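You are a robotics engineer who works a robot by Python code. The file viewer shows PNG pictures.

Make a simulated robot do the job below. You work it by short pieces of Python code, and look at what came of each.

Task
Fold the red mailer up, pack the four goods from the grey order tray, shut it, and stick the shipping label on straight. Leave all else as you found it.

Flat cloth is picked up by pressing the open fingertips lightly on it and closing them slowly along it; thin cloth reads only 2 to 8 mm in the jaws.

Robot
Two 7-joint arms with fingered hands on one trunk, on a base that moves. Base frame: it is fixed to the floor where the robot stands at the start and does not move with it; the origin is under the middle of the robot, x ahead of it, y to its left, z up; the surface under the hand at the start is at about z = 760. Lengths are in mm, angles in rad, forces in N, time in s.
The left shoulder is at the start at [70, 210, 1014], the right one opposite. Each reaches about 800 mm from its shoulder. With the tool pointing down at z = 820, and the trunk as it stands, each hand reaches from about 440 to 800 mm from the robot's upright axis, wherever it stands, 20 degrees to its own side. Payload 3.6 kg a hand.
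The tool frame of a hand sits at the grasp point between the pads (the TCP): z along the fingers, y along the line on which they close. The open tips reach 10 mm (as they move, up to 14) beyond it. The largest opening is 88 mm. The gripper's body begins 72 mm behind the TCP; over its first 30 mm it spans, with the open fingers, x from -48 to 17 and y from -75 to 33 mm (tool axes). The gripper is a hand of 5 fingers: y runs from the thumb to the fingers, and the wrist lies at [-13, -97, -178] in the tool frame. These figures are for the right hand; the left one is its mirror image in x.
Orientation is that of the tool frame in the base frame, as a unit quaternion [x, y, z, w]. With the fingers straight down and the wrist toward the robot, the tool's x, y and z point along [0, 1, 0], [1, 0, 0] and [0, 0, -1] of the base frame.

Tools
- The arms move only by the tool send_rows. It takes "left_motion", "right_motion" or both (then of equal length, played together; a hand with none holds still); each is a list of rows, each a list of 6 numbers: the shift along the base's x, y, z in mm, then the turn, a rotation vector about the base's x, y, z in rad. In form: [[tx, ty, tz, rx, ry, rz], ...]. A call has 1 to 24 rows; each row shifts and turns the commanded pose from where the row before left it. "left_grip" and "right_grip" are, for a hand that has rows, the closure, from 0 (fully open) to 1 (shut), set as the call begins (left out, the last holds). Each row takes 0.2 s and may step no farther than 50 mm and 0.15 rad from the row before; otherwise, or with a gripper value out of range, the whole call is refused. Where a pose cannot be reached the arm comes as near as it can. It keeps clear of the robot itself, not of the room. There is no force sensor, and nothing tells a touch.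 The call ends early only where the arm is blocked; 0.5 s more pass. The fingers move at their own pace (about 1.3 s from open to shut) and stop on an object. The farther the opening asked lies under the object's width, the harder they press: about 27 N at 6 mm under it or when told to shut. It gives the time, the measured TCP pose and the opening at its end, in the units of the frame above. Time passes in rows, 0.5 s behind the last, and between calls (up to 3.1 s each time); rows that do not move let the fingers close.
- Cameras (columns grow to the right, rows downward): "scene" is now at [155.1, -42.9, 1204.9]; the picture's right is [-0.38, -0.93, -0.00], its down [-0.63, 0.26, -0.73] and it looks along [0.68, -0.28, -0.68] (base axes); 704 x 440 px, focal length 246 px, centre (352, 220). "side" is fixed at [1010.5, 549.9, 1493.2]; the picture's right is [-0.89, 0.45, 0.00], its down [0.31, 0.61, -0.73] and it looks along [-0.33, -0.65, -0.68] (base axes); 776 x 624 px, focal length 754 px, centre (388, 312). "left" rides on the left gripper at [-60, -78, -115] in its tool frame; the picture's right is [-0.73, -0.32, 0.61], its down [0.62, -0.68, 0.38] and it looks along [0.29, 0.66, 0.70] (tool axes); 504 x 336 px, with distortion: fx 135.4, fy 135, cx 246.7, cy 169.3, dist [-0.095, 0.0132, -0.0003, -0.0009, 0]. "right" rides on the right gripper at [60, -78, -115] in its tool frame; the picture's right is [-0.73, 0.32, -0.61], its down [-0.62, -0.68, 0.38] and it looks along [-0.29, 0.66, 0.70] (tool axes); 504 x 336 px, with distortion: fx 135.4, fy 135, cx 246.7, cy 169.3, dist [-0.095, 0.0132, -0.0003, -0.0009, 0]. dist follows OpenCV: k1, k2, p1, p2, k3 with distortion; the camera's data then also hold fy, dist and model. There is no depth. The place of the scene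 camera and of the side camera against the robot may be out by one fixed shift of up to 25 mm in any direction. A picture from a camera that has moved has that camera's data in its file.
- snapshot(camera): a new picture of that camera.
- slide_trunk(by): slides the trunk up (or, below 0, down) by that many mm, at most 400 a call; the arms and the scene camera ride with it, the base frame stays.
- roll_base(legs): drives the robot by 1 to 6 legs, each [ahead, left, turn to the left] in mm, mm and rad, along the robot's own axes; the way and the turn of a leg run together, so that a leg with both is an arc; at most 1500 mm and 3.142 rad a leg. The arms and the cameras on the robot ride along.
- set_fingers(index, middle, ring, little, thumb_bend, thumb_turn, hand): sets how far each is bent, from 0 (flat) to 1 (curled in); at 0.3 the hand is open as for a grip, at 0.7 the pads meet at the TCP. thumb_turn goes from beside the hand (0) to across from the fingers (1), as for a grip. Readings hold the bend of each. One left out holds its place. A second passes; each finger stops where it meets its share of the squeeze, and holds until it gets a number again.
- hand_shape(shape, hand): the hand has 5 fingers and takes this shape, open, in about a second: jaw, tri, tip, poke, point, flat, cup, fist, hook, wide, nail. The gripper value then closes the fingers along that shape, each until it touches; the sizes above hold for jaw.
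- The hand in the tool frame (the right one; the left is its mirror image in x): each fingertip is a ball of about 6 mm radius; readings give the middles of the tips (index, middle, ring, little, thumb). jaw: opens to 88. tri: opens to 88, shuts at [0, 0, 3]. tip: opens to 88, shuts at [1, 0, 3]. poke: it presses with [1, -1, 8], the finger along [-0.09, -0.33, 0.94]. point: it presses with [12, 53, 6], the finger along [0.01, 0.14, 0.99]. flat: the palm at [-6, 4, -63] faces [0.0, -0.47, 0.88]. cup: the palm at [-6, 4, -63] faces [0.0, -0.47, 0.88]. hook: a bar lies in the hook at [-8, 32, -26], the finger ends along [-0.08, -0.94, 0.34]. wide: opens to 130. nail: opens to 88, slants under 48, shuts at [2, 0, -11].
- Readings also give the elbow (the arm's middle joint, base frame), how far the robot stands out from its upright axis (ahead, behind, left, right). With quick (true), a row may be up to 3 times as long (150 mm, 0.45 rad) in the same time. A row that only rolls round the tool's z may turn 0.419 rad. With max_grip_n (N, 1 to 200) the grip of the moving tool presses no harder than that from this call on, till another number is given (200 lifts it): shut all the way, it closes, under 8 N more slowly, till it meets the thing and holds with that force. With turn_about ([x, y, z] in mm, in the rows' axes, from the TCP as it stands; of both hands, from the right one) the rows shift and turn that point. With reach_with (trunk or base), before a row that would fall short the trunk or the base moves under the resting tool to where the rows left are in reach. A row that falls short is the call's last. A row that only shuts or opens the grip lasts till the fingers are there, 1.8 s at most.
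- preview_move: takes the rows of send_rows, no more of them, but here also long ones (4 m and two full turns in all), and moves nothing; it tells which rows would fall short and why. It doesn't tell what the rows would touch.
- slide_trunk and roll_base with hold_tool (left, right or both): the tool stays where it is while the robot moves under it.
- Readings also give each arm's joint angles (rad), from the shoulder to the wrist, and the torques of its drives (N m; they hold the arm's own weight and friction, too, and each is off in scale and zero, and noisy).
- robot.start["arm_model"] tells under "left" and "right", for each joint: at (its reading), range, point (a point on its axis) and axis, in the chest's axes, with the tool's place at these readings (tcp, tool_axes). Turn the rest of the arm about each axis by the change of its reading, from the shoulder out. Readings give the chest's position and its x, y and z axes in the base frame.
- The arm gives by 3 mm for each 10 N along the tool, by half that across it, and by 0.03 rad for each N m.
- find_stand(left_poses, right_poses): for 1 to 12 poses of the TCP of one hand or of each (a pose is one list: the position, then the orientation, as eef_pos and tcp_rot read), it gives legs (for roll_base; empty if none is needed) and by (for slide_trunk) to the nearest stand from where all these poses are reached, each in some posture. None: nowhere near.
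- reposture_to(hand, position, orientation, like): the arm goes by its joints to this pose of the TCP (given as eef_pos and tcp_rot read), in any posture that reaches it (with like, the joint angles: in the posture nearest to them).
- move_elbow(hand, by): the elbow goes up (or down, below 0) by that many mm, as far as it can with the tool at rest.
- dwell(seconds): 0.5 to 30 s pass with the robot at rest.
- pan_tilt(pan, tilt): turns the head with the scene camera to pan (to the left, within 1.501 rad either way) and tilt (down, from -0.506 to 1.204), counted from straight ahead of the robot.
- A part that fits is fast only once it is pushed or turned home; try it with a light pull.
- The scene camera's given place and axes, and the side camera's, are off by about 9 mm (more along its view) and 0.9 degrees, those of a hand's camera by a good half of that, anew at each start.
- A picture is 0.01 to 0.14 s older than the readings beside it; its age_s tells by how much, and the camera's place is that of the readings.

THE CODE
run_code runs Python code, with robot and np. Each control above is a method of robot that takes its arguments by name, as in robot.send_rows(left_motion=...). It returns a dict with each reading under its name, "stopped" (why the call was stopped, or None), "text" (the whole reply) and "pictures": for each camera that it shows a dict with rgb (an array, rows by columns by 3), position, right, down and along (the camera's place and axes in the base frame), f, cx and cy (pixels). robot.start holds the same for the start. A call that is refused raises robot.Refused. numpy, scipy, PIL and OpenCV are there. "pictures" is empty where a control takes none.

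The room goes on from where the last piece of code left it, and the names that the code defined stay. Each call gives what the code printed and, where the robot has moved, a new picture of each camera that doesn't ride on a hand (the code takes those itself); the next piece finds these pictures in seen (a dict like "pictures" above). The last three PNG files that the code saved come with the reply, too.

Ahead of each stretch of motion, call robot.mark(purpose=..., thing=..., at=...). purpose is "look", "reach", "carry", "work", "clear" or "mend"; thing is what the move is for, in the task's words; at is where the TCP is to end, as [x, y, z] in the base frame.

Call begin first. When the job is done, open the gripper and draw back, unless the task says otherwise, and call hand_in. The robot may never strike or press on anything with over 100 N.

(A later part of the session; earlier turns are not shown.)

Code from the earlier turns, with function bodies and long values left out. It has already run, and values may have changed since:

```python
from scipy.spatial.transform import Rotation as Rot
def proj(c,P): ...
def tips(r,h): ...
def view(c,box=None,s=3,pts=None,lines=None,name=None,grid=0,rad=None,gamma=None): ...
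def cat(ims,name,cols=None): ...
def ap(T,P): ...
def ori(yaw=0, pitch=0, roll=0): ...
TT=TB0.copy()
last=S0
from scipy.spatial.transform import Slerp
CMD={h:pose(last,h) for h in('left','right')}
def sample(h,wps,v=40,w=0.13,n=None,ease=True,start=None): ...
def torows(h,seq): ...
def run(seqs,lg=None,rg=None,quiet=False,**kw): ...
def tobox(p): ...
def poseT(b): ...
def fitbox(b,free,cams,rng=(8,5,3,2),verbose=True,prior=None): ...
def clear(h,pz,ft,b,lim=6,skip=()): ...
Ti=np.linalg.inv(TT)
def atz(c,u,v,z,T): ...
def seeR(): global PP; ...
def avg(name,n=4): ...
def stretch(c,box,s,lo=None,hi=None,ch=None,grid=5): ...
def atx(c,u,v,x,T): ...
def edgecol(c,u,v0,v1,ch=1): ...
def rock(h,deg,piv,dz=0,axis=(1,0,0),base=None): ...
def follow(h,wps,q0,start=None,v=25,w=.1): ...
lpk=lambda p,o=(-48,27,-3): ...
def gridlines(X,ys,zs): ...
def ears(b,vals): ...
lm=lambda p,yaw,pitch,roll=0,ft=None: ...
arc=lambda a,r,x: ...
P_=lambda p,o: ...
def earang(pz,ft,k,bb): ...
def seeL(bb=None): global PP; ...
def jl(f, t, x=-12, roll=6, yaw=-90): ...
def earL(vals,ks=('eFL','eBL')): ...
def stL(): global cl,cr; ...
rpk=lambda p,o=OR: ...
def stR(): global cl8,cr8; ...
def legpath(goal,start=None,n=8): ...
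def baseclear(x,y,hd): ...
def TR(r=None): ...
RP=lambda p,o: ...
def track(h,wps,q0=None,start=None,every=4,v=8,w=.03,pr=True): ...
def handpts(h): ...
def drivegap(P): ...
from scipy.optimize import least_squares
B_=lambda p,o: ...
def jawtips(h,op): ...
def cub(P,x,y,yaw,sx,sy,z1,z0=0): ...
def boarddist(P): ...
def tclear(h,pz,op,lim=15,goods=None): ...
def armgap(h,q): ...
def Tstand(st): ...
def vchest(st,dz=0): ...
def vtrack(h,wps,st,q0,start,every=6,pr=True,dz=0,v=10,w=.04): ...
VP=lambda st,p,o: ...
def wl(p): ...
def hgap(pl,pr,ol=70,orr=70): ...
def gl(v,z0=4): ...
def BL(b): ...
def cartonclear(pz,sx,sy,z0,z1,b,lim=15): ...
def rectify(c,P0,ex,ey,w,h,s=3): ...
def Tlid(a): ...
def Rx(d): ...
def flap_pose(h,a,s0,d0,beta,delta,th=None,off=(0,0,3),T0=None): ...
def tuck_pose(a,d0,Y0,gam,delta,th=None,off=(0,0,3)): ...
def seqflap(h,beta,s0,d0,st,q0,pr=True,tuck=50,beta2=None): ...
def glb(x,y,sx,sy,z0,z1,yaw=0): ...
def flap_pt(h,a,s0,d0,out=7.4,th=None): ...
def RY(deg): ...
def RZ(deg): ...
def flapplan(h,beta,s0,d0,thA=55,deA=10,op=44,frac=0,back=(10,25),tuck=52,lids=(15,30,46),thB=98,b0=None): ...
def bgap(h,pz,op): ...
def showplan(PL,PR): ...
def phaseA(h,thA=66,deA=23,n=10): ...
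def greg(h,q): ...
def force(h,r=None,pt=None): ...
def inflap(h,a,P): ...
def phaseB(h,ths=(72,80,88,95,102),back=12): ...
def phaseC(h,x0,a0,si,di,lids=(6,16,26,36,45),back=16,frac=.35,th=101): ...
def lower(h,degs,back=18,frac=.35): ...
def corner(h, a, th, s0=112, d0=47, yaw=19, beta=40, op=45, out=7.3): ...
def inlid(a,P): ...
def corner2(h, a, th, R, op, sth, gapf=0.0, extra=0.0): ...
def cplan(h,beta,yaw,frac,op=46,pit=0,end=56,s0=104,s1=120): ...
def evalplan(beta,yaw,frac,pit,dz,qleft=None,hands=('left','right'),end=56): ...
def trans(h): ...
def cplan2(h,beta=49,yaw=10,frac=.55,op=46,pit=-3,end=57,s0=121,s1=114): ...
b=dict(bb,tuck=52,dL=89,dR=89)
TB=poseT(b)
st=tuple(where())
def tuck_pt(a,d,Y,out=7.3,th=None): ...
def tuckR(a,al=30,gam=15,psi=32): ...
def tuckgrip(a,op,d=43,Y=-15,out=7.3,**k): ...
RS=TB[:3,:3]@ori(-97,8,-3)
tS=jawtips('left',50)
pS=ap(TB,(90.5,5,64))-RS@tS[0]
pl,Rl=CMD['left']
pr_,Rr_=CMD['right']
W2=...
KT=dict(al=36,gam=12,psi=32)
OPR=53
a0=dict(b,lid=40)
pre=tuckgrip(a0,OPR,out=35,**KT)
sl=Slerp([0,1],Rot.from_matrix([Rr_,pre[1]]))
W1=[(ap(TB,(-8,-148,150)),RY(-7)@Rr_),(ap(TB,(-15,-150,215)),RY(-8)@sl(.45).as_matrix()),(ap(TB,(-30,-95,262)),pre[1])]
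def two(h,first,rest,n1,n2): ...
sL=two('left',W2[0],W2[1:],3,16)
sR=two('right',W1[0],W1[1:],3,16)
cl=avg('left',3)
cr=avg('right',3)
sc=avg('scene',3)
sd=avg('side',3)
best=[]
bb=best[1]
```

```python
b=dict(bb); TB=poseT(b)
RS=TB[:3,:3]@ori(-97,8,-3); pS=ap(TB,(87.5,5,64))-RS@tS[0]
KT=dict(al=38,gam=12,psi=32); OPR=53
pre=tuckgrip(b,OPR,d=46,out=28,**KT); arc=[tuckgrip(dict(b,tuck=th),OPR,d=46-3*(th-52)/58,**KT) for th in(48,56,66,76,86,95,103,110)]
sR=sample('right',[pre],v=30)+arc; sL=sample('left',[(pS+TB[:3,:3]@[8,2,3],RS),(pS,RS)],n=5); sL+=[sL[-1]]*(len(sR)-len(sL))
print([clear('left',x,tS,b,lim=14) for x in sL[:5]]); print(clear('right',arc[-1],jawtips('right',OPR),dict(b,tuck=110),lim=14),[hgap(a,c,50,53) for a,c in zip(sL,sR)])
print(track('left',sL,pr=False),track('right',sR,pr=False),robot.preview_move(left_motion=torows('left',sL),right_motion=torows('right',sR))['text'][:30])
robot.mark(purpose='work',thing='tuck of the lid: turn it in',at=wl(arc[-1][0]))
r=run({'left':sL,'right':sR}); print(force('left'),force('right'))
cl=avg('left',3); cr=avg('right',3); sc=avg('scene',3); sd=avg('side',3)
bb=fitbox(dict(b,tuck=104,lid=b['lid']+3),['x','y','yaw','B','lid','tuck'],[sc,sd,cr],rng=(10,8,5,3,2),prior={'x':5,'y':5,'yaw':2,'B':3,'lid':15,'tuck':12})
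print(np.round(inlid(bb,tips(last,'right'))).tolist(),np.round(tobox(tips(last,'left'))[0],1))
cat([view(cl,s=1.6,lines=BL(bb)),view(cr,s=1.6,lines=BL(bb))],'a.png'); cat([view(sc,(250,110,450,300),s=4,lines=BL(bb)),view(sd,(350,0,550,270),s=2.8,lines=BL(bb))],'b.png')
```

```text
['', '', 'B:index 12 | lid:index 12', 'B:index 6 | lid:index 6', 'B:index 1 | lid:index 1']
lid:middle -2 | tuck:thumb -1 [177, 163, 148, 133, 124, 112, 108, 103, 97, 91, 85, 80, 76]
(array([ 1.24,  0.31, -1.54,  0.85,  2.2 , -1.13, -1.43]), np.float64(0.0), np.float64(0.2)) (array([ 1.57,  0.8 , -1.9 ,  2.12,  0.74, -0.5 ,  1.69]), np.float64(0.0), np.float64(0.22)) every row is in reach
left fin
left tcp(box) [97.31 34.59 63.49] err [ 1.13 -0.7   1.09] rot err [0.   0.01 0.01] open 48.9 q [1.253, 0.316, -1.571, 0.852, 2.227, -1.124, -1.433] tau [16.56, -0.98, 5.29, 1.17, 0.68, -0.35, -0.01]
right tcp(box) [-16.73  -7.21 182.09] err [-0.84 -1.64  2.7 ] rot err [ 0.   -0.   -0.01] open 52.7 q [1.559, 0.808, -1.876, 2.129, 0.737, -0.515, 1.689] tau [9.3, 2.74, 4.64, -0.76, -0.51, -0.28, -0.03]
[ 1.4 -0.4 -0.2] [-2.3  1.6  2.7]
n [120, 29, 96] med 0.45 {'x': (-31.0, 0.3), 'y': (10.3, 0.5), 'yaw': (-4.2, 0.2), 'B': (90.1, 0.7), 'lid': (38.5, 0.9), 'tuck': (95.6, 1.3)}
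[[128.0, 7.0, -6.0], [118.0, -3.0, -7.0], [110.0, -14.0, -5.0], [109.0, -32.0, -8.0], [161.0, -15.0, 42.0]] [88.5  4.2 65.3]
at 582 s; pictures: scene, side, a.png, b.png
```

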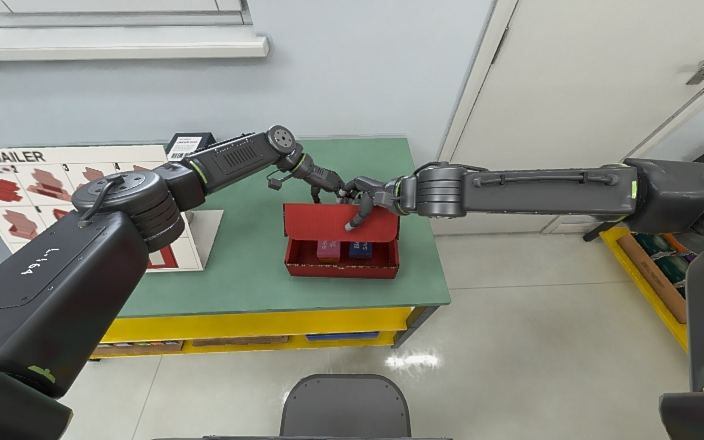

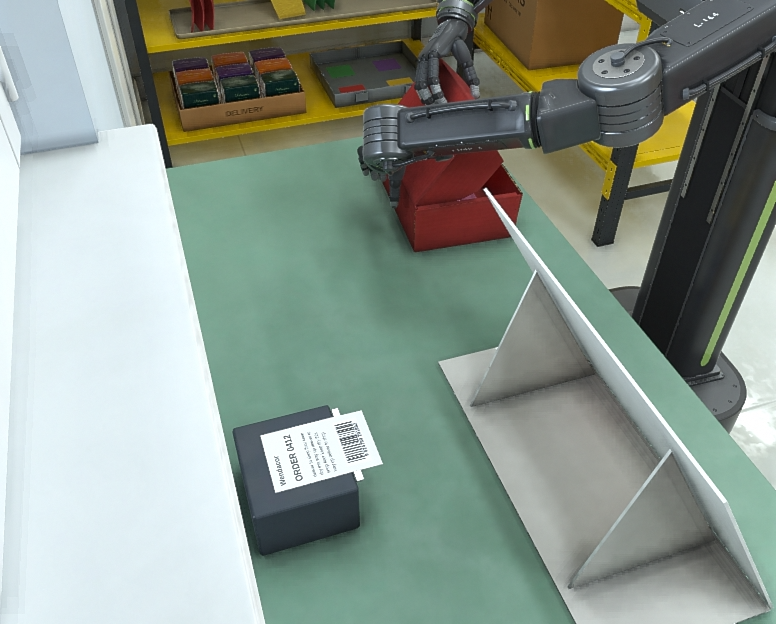

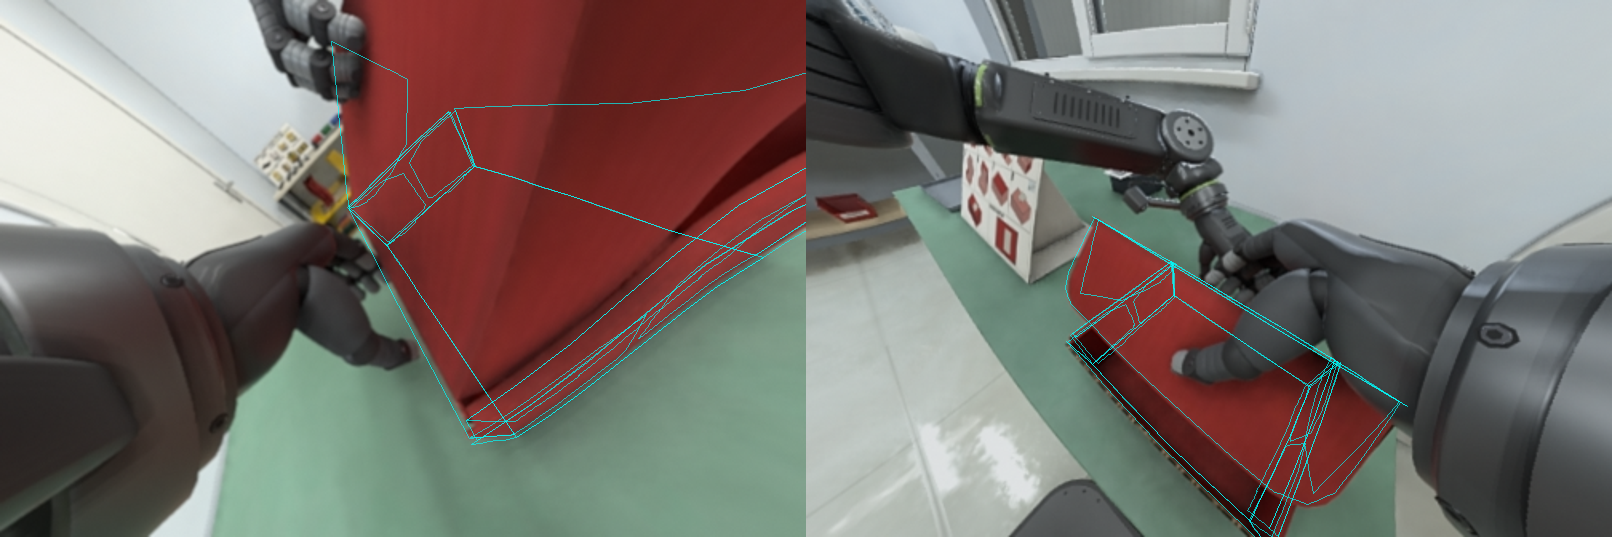

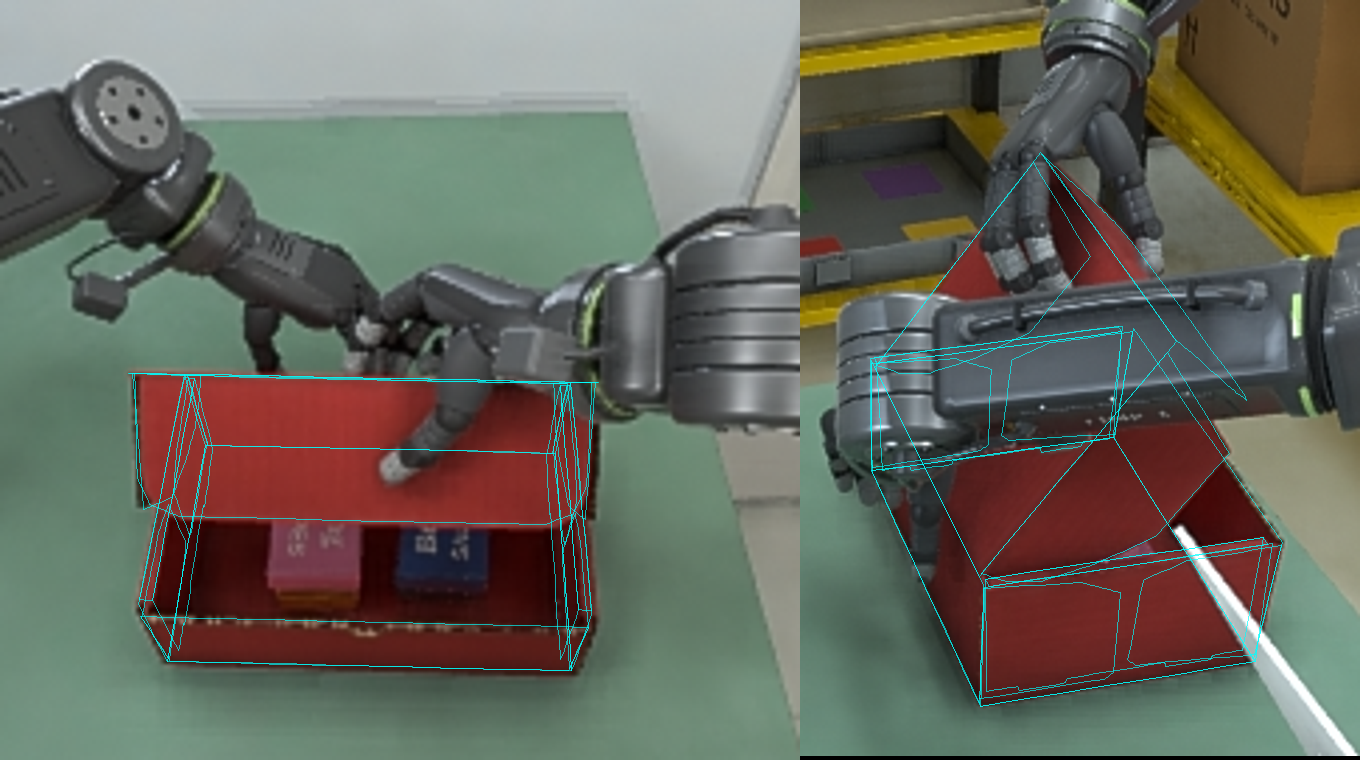

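```python
b=dict(bb,tuck=98); TB=poseT(b); Hh=ap(TB@Tlid(b),(161,0,0)); es=(TB@Tlid(b))[:3,0]; p0,R0=CMD['right']; tot0=b['B']+b['lid']
def lidmove(tot,ds): d=tot-tot0; return Hh+RY(d)@(p0-es*ds-Hh),RY(d)@R0
S=[lidmove(tot0+1,3.5),lidmove(tot0+4,7)]+[lidmove(t,7.5) for t in(137,142,146,149)]
print(track('right',S+[lidmove(161,7.5)],pr=False))
robot.mark(purpose='work',thing='lid of the red mailer: shut it with the tuck inside the front wall',at=wl(lidmove(161,7.5)[0]))
r=run({'right':S}); print(force('left'),force('right'))
cl=avg('left',3); cr=avg('right',3); sc=avg('scene',3); sd=avg('side',3)
bb=fitbox(dict(b,tuck=106,lid=149-b['B']),['x','y','yaw','B','lid','tuck'],[sc,sd,cr],rng=(8,5,3,2),prior={'x':3,'y':3,'yaw':2,'B':3,'lid':8,'tuck':8})
print(np.round(inlid(bb,tips(last,'right'))).tolist(),np.round(tobox(tips(last,'left'))[0],1),'tuck tip',np.round(tobox(tuck_pt(bb,71,0,1.4)),1))
cat([view(cr,(110,90,400,336),s=3,lines=BL(bb)),view(cr,(110,90,400,336),s=3)],'a.png'); cat([view(sc,(250,140,450,300),s=4),view(sd,(350,60,550,270),s=3)],'b.png')
```

```text
(array([ 0.88,  0.85, -1.63,  2.19, -0.5 , -0.67,  1.9 ]), np.float64(0.0), np.float64(0.29))
right tcp(box) [-38.89  -7.64 137.39] err [ 0.57 -1.84  2.44] rot err [-0.  0.  0.] open 53.8 q [1.134, 0.859, -1.705, 2.232, -0.045, -0.66, 1.831] tau [8.46, 3.97, 4.15, 0.27, -0.52, -0.32, -0.06]
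[ 1.4 -0.2 -0.4] [-3.2  0.2  3. ]
n [109, 34, 114] med 0.31 {'x': (-31.4, 0.7), 'y': (9.5, 0.4), 'yaw': (-4.2, 0.2), 'B': (93.1, 0.6), 'lid': (54.3, 0.6), 'tuck': (116.6, 1.7)}
[[114.0, 9.0, -9.0], [105.0, -1.0, -8.0], [98.0, -14.0, -7.0], [96.0, -31.0, -9.0], [149.0, -14.0, 43.0]] [87.1  3.8 65.2] tuck tip [-66.6  -0.8  95.2]
at 584 s; pictures: scene, side, a.png, b.png
```

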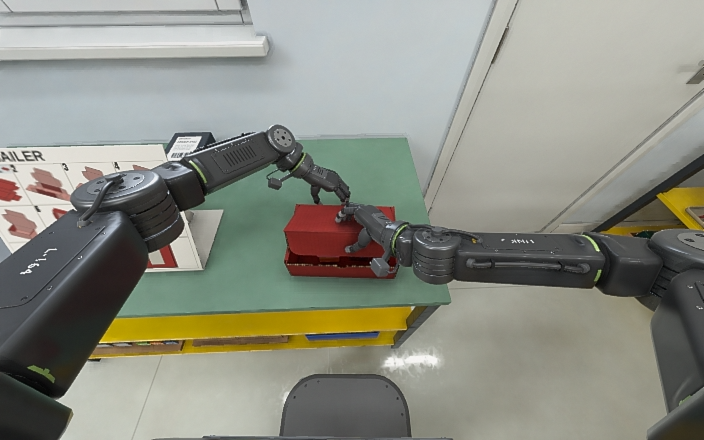

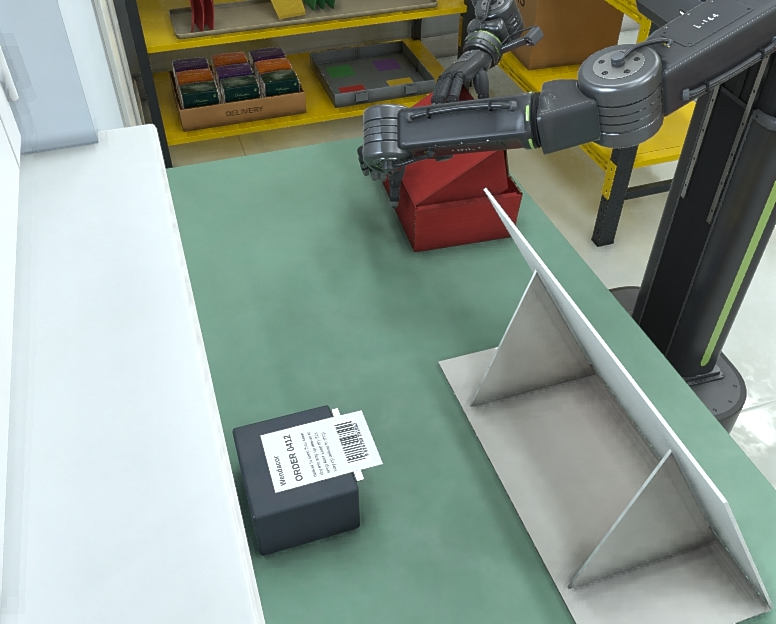

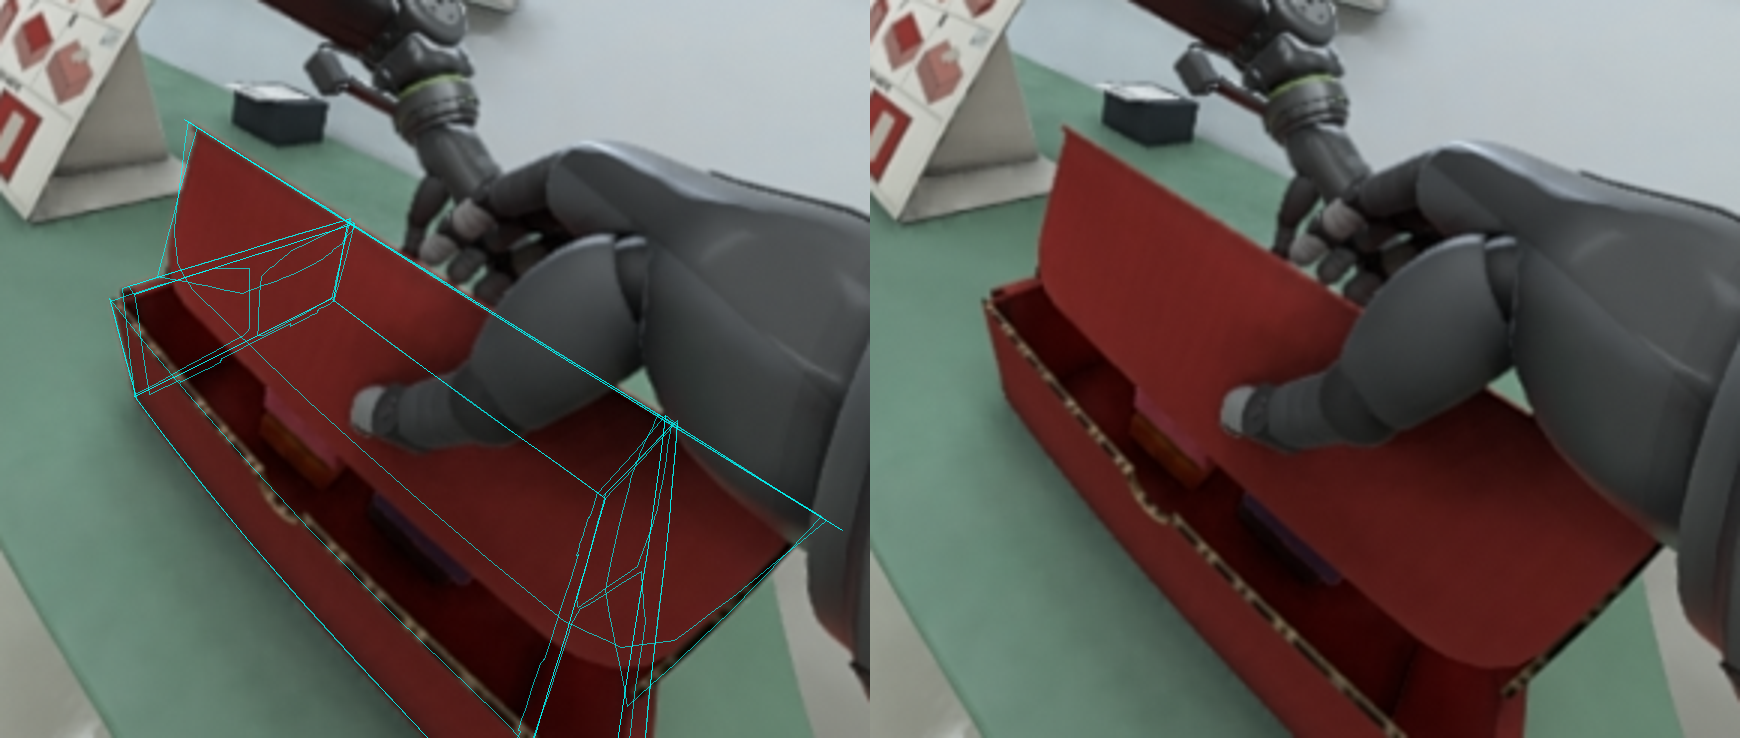

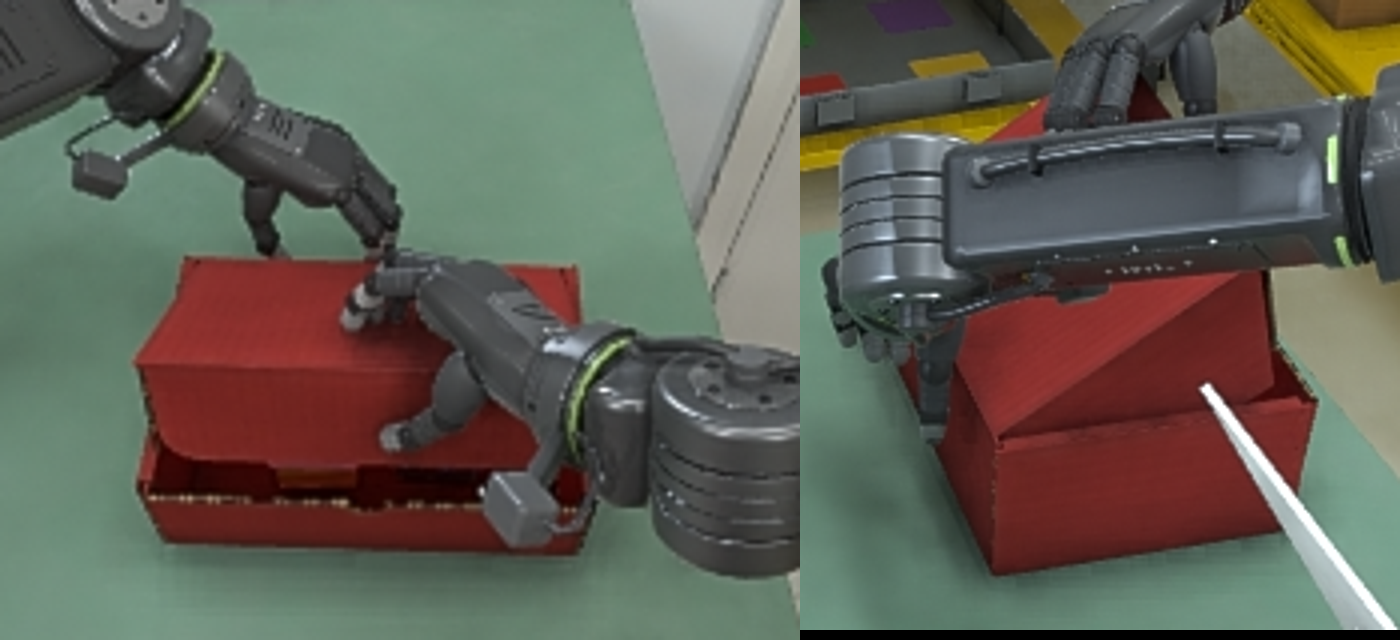

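```python
b=dict(bb,tuck=111); TB=poseT(b); tR=np.array(last['right_fingertips'],float)
S1=[lidmove(t,ds) for t,ds in((152,7),(156,6.5),(159,6),(160.3,6))]
def presspose(a,R,sf,Yf,dn=0):
    T=poseT(a)@Tlid(a); t=tR@(T[:3,:3].T@R).T
    return ap(T,np.array([161+sf-t[1,0],Yf-t[1,1],-7.4+dn-t[:3,2].max()])),R
Rb=S1[-1][1]; ax=Rb[:,0]; ax=ax-ax[2]*np.array([0,0,1.]); ax/=np.linalg.norm(ax)
S2=[];AA=[]
for tot,rot,sf in[(159,7,106),(159.5,14,107),(161,21,108),(164,28,110),(168,34,112),(172,39,114),(176,43,116),(179,45,117),(180.5,45,117)]:
    aa=dict(b,lid=tot-b['B'],tuck=100); S2.append(presspose(aa,Rot.from_rotvec(ax*np.radians(rot)).as_matrix()@Rb,sf,-1,dn=1.5)); AA.append(aa)
for x,aa in zip(S1+S2,[dict(b,lid=t-1.5-b['B']) for t in(152,156,159,160.3)]+AA):
    print(np.round(tobox(x[0])),np.round(tobox(x[0]+tR@x[1].T)[[1,4]]).tolist(),clear('right',x,tR,aa,lim=10),hgap(CMD['left'],x,50,53))
print(track('right',S1+S2,every=6)); print(robot.preview_move(right_motion=torows('right',S1+S2))['text'][:30])
```

```text
[-42.  -5. 129.] [[-11.0, 1.0, 136.0], [-74.0, -12.0, 113.0]] lid:ring -3 | tuck:thumb -3 80
[-46.  -5. 120.] [[-15.0, 1.0, 129.0], [-77.0, -12.0, 103.0]] lid:ring -3 | tuck:thumb -2 82
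[-48.  -5. 114.] [[-18.0, 1.0, 125.0], [-78.0, -12.0, 94.0]] lid:ring -3 | tuck:thumb -2 84
[-49.  -5. 111.] [[-19.0, 1.0, 122.0], [-78.0, -12.0, 91.0]] F:thumb 8 | lid:ring -3 | tuck:thumb -2 84
[-51.  -8. 116.] [[-19.0, -1.0, 124.0], [-82.0, -16.0, 99.0]] lid:ring -2 | tuck:thumb -6 86
[-53.  -8. 118.] [[-21.0, -1.0, 123.0], [-85.0, -18.0, 106.0]] lid:ring -2 | tuck:thumb -1 87
[-55.  -8. 120.] [[-23.0, -1.0, 120.0], [-88.0, -19.0, 111.0]] lid:ring -2 | tuck:thumb 3 88
[-59.  -8. 118.] [[-27.0, -1.0, 116.0], [-93.0, -19.0, 114.0]] lid:ring -2 | tuck:thumb 7 90
[-63.  -8. 115.] [[-31.0, -1.0, 109.0], [-97.0, -19.0, 114.0]] lid:ring -2 | tuck:thumb 10 89
[-66.  -7. 110.] [[-35.0, -1.0, 101.0], [-100.0, -19.0, 112.0]] lid:ring -2 88
[-69.  -7. 104.] [[-38.0, -1.0, 94.0], [-103.0, -18.0, 108.0]] lid:ring -2 87
[-70.  -7.  99.] [[-40.0, -1.0, 88.0], [-104.0, -18.0, 105.0]] lid:ring -2 86
[-70.  -7.  96.] [[-40.0, -1.0, 85.0], [-104.0, -18.0, 102.0]] lid:ring -2 86
0 [436.  -1. 132.] ep  0 mg 0.30 [ 1.09  0.85 -1.69  2.22 -0.11 -0.66  1.84]
6 [428.  -1. 111.] ep  0 mg 0.32 [ 0.91  0.85 -1.65  2.2  -0.45 -0.68  1.89]
12 [425.  -3. 117.] ep  0 mg 0.27 [ 1.11  0.83 -1.74  2.24 -0.08 -0.75  1.74]
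18 [422.  -4. 120.] ep  0 mg 0.27 [ 1.28  0.78 -1.81  2.24  0.26 -0.82  1.64]
24 [416.  -3. 117.] ep  0 mg 0.31 [ 1.41  0.71 -1.85  2.21  0.56 -0.86  1.56]
30 [410.  -3. 107.] ep  0 mg 0.38 [ 1.48  0.63 -1.89  2.14  0.83 -0.9   1.47]
33 [407.  -2.  96.] ep  0 mg 0.43 [ 1.49  0.59 -1.9   2.09  0.92 -0.91  1.43]
(array([ 1.49,  0.59, -1.9 ,  2.09,  0.92, -0.91,  1.43]), np.float64(0.0), np.float64(0.26))
every row is in reach
right fi
at 584 s; pictures: scene, side
```

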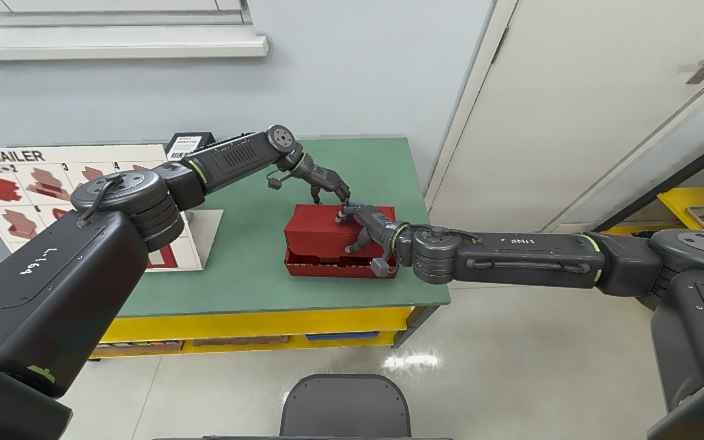

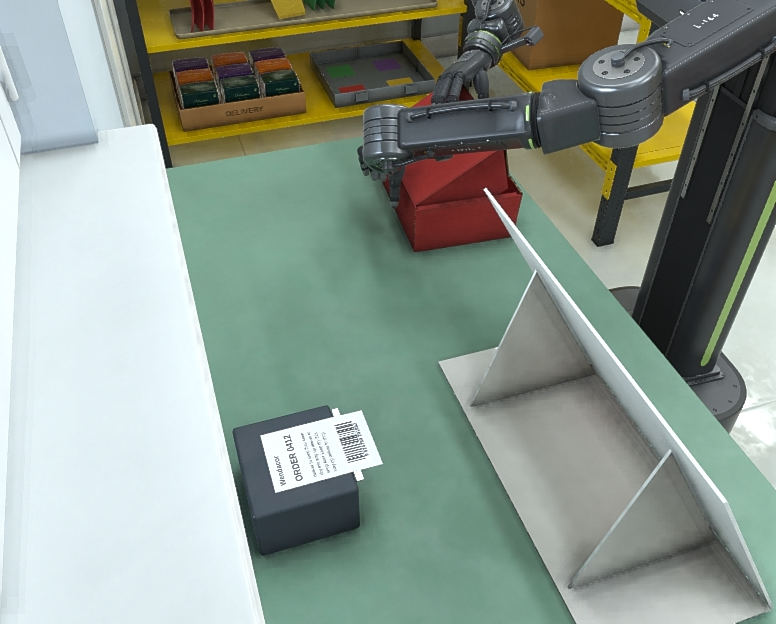

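```python
S2=[]
for tot,rot,sf in[(160.5,7,105),(161,14,106),(162,21,108),(165,28,110),(169,33,112),(173,37,114),(177,40,116),(179.5,41,117),(181,41,117)]:
    aa=dict(b,lid=tot-b['B'],tuck=100); S2.append(presspose(aa,Rot.from_rotvec(ax*np.radians(rot)).as_matrix()@Rb,sf,0,dn=1.5))
r=run({'right':S1+S2[:3]}); f1=force('right'); print(force('left'),f1)
cr=avg('right',3); sc=avg('scene',3); sd=avg('side',3)
view(cr,(110,90,400,336),s=3,name='a.png'); cat([view(sc,(250,140,450,300),s=4),view(sd,(350,60,550,270),s=3)],'b.png')
```

```text
right tcp(box) [-54.75  -8.53 119.29] err [ 0.93 -1.32  1.32] rot err [ 0.   -0.01 -0.  ] open 49.1 q [1.271, 0.78, -1.798, 2.258, 0.253, -0.834, 1.642] tau [8.27, 2.24, 2.53, 1.93, 0.17, 0.09, -0.02]
[ 0.8 -0.9 -0.9] [2.8 2.1 2.7]
at 586 s; pictures: scene, side, a.png, b.png
```

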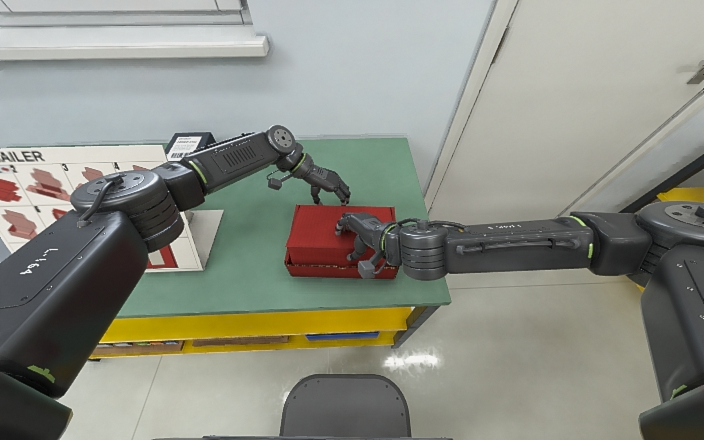

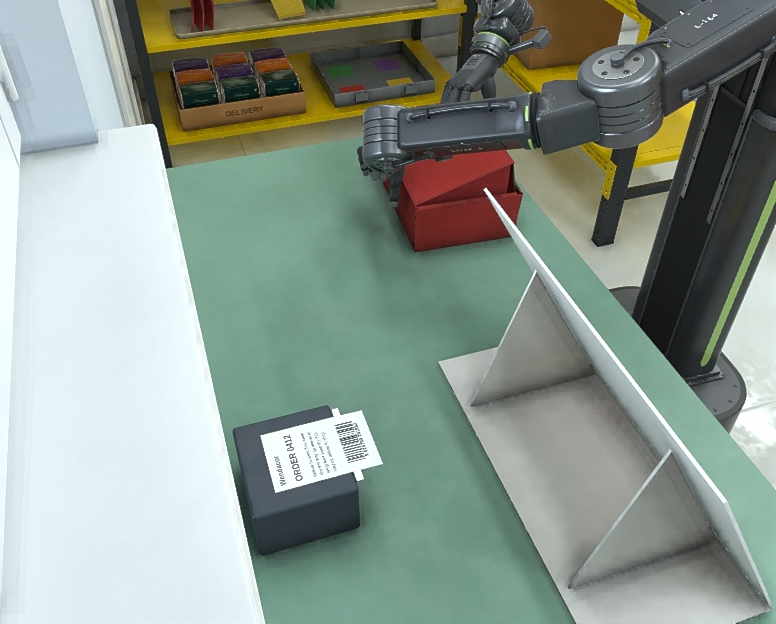

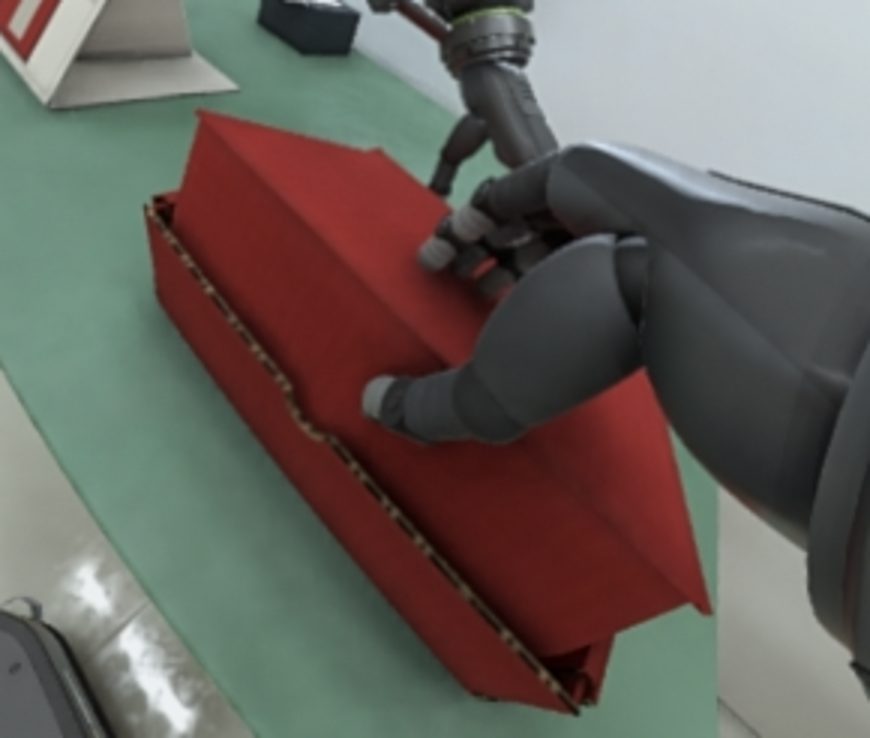

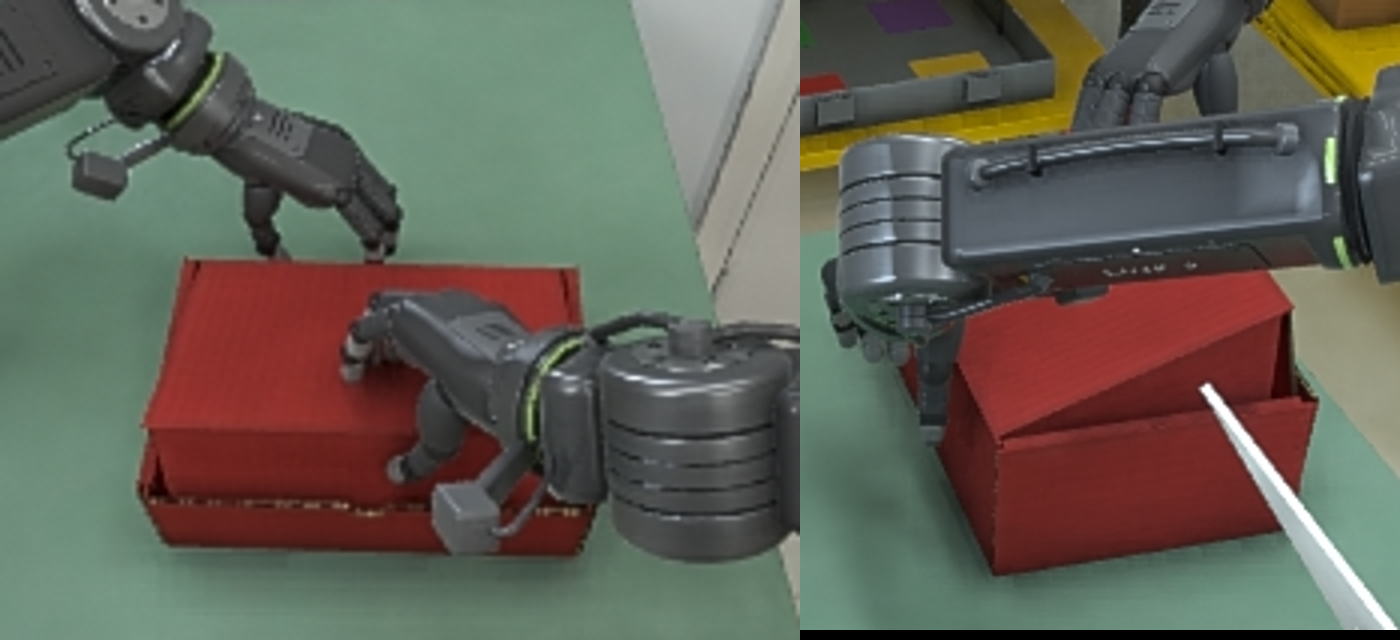

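```python
r=run({'right':S2[3:]}); print(force('left'),force('right'),np.round(tobox(tips(r,'right')),1).tolist())
cr=avg('right',3); sc=avg('scene',3); sd=avg('side',3); cl=avg('left',3)
cat([view(cr,(110,90,400,336),s=2.8),view(cl,(200,40,504,300),s=2.6)],'a.png'); cat([view(sc,(250,140,450,300),s=4),view(sd,(350,60,550,270),s=3)],'b.png')
```

```text
right tcp(box) [-70.24  -8.05  95.89] err [ 0.57 -1.77  2.34] rot err [-0.   -0.01 -0.  ] open 53.5 q [1.44, 0.625, -1.887, 2.143, 0.766, -0.922, 1.499] tau [8.65, 1.35, 3.32, 0.87, 0.21, 0.12, 0.02]
[ 0.2 -0.3 -0.2] [1.8 0.3 3.8] [[-43.4, 10.2, 90.5], [-38.9, -2.1, 86.5], [-32.2, -14.7, 85.6], [-22.9, -27.0, 91.5], [-100.9, -20.6, 96.9]]
at 587 s; pictures: scene, side, a.png, b.png
```

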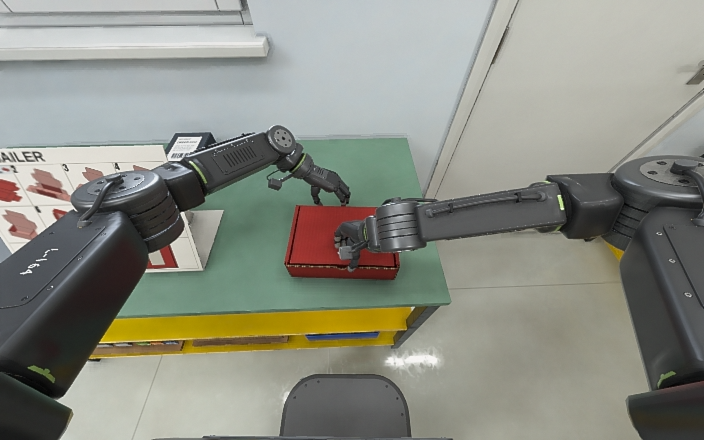

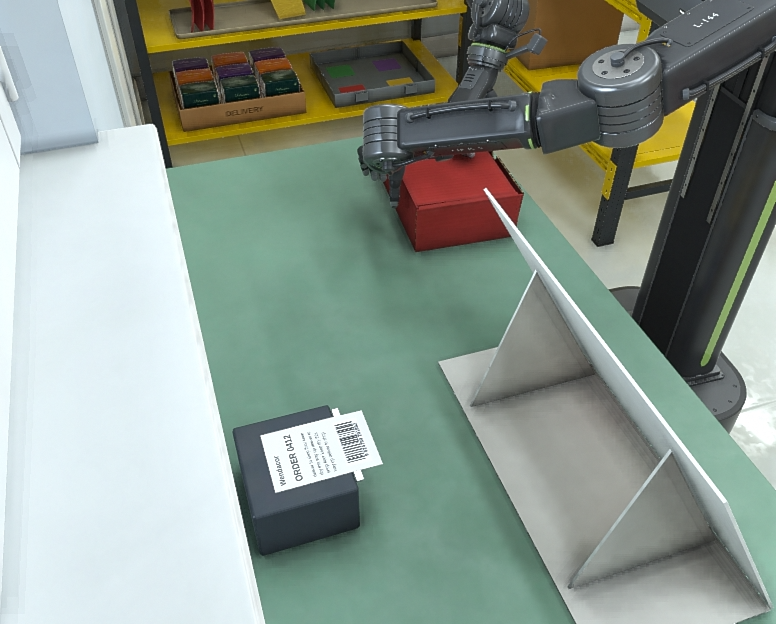

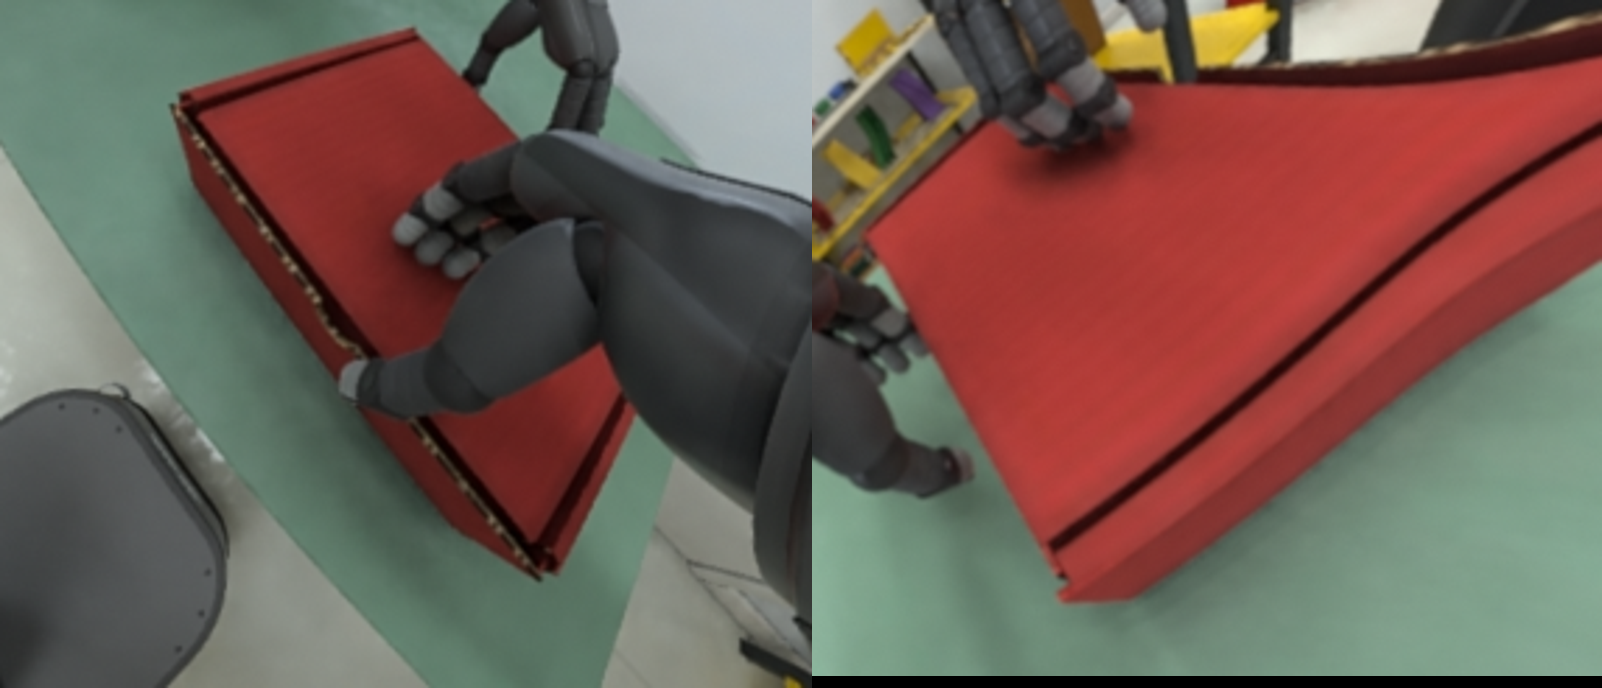

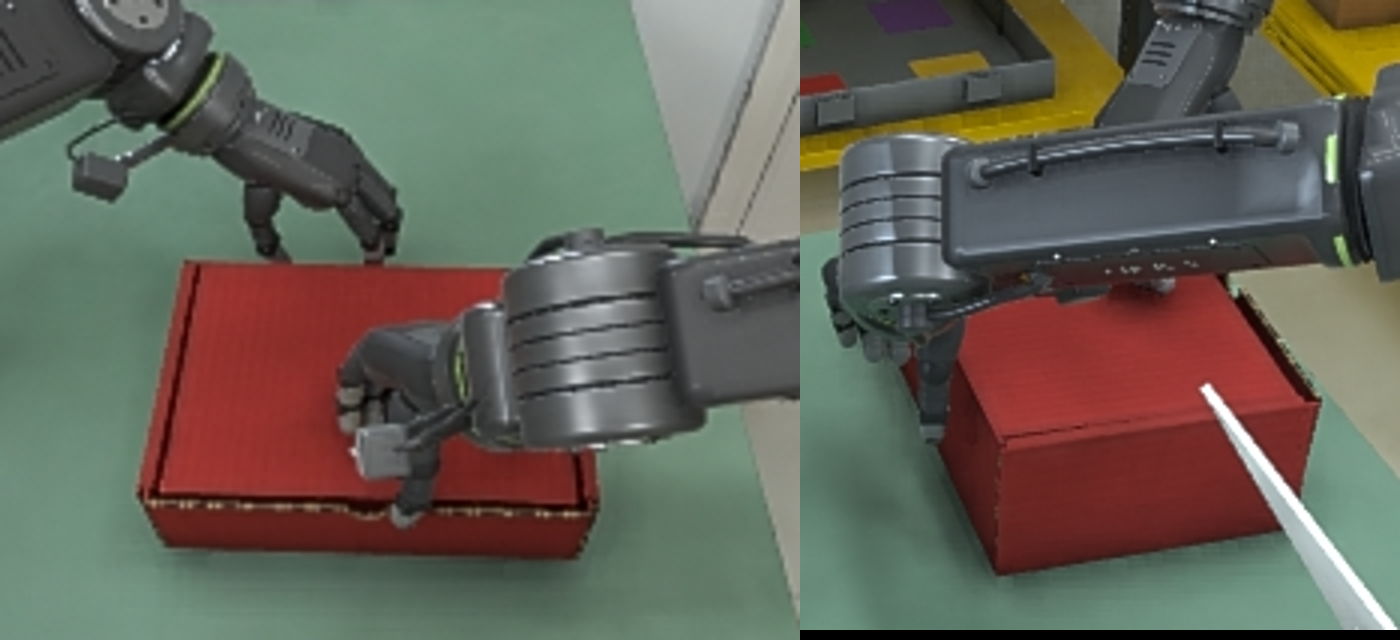

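```python
sd=avg('side',8)
view(sd,(220,390,400,570),s=6.5,grid=10,name='a.png')
print(np.round(ap(Ti,sd['position'])))
```

```text
[401. 989. 729.]
at 587 s; pictures: a.png
```

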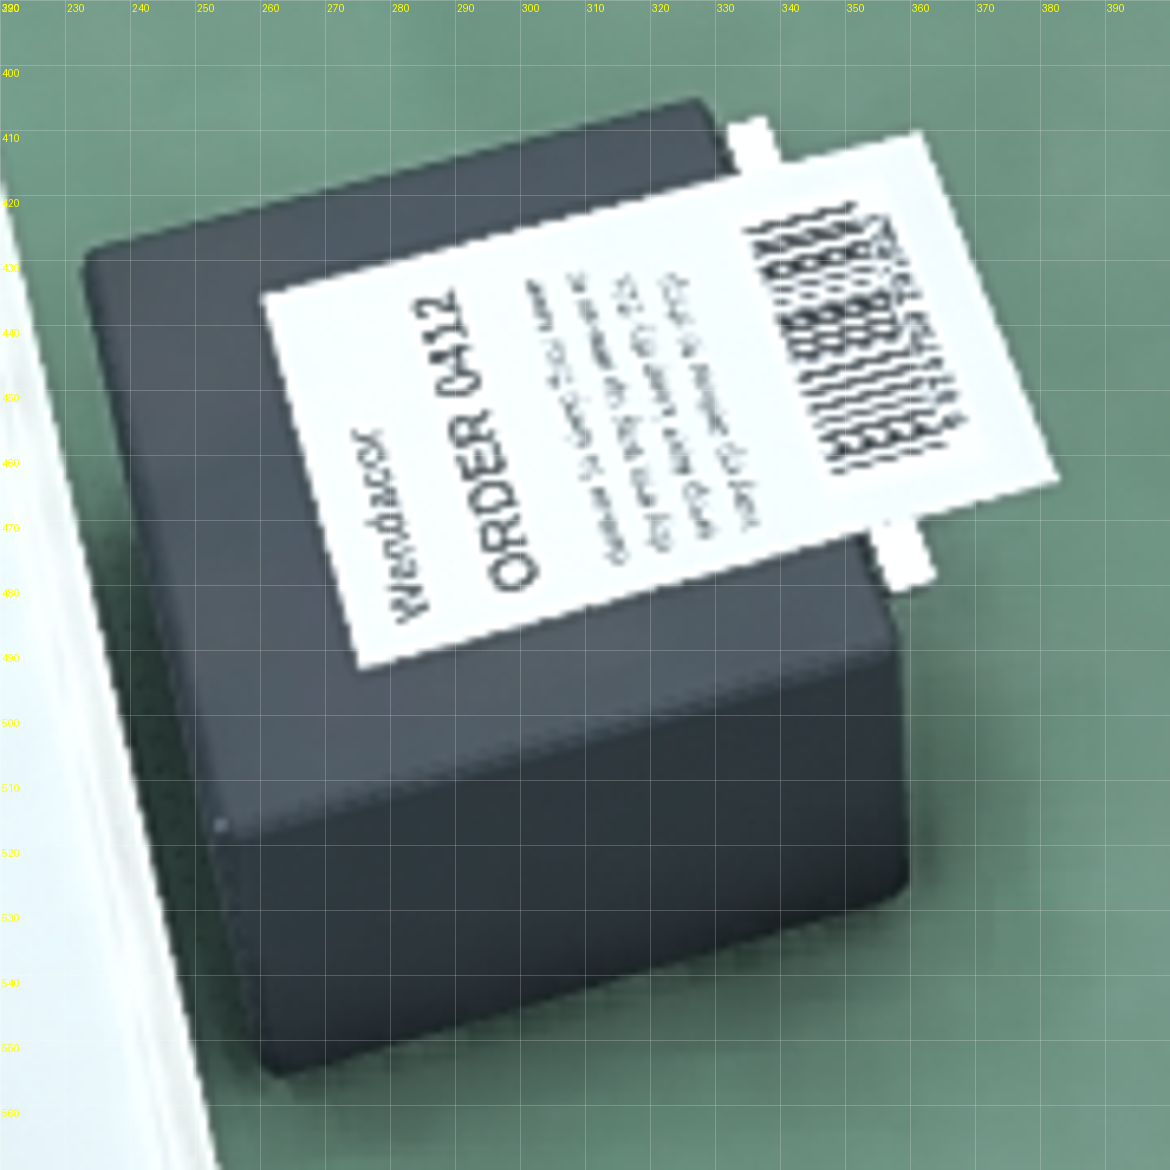

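```python
px=lambda x,y:(220+x/6.5,390+y/6.5)
for top,bot in[((222,835),(268,1078)),((897,645),(908,888))]:
    pb=atz(sd,*px(*bot),-1.5,TT); s=least_squares(lambda z:(proj(sd,ap(TT,(pb[0],pb[1],z[0])))[0]-px(*top)),[70]); print(np.round(pb,1),s.x,s.fun)
LC={'far-right':(260,294),'near-right':(920,130),'near-left':(1060,479),'far-left':(358,670)}
for z in(75,85):
    P=np.array([atz(sd,*px(*v),z,TT) for v in LC.values()]); print(z,np.round(P,1).tolist(),np.round(np.linalg.norm(P-np.roll(P,1,0),axis=1),1))
    print('bar',[np.round(atz(sd,*px(*v),z-2,TT),1).tolist() for v in[(727,123),(767,117),(937,578),(892,592)]],'disp',[np.round(atz(sd,*px(*v),z-1,TT),1).tolist() for v in[(85,252),(703,97),(897,645),(222,835)]])
cr=avg('right',8); view(cr,(150,60,270,130),s=10,grid=10,name='a.png')
# sill
print('sill',[np.round(atz(sd,u,v,310,TT)).tolist() for u,v in[(157,125),(262,622)]])
```

```text
[392.  559.   -1.5] [70.15] [-0.94  0.2 ]
[283.3 559.4  -1.5] [69.46] [ 0.16 -0.01]
75 [[364.5, 463.1, 75.0], [249.8, 464.9, 75.0], [250.2, 541.4, 75.0], [365.2, 540.2, 75.0]] [ 77.1 114.7  76.5 115. ]
bar [[280.4, 451.0, 73.0], [273.5, 452.0, 73.0], [274.4, 551.7, 73.0], [281.9, 552.0, 73.0]] disp [[390.5, 444.1, 74.0], [283.0, 444.9, 74.0], [284.3, 562.3, 74.0], [391.1, 561.6, 74.0]]
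85 [[365.1, 471.1, 85.0], [252.1, 472.9, 85.0], [252.5, 548.2, 85.0], [365.8, 547.1, 85.0]] [ 76.  113.   75.4 113.2]
bar [[282.3, 459.2, 83.0], [275.4, 460.2, 83.0], [276.3, 558.4, 83.0], [283.7, 558.6, 83.0]] disp [[390.6, 452.4, 84.0], [284.7, 453.2, 84.0], [286.0, 568.8, 84.0], [391.3, 568.1, 84.0]]
sill [[397.0, 189.0, 310.0], [404.0, 783.0, 310.0]]
at 587 s; pictures: a.png
```

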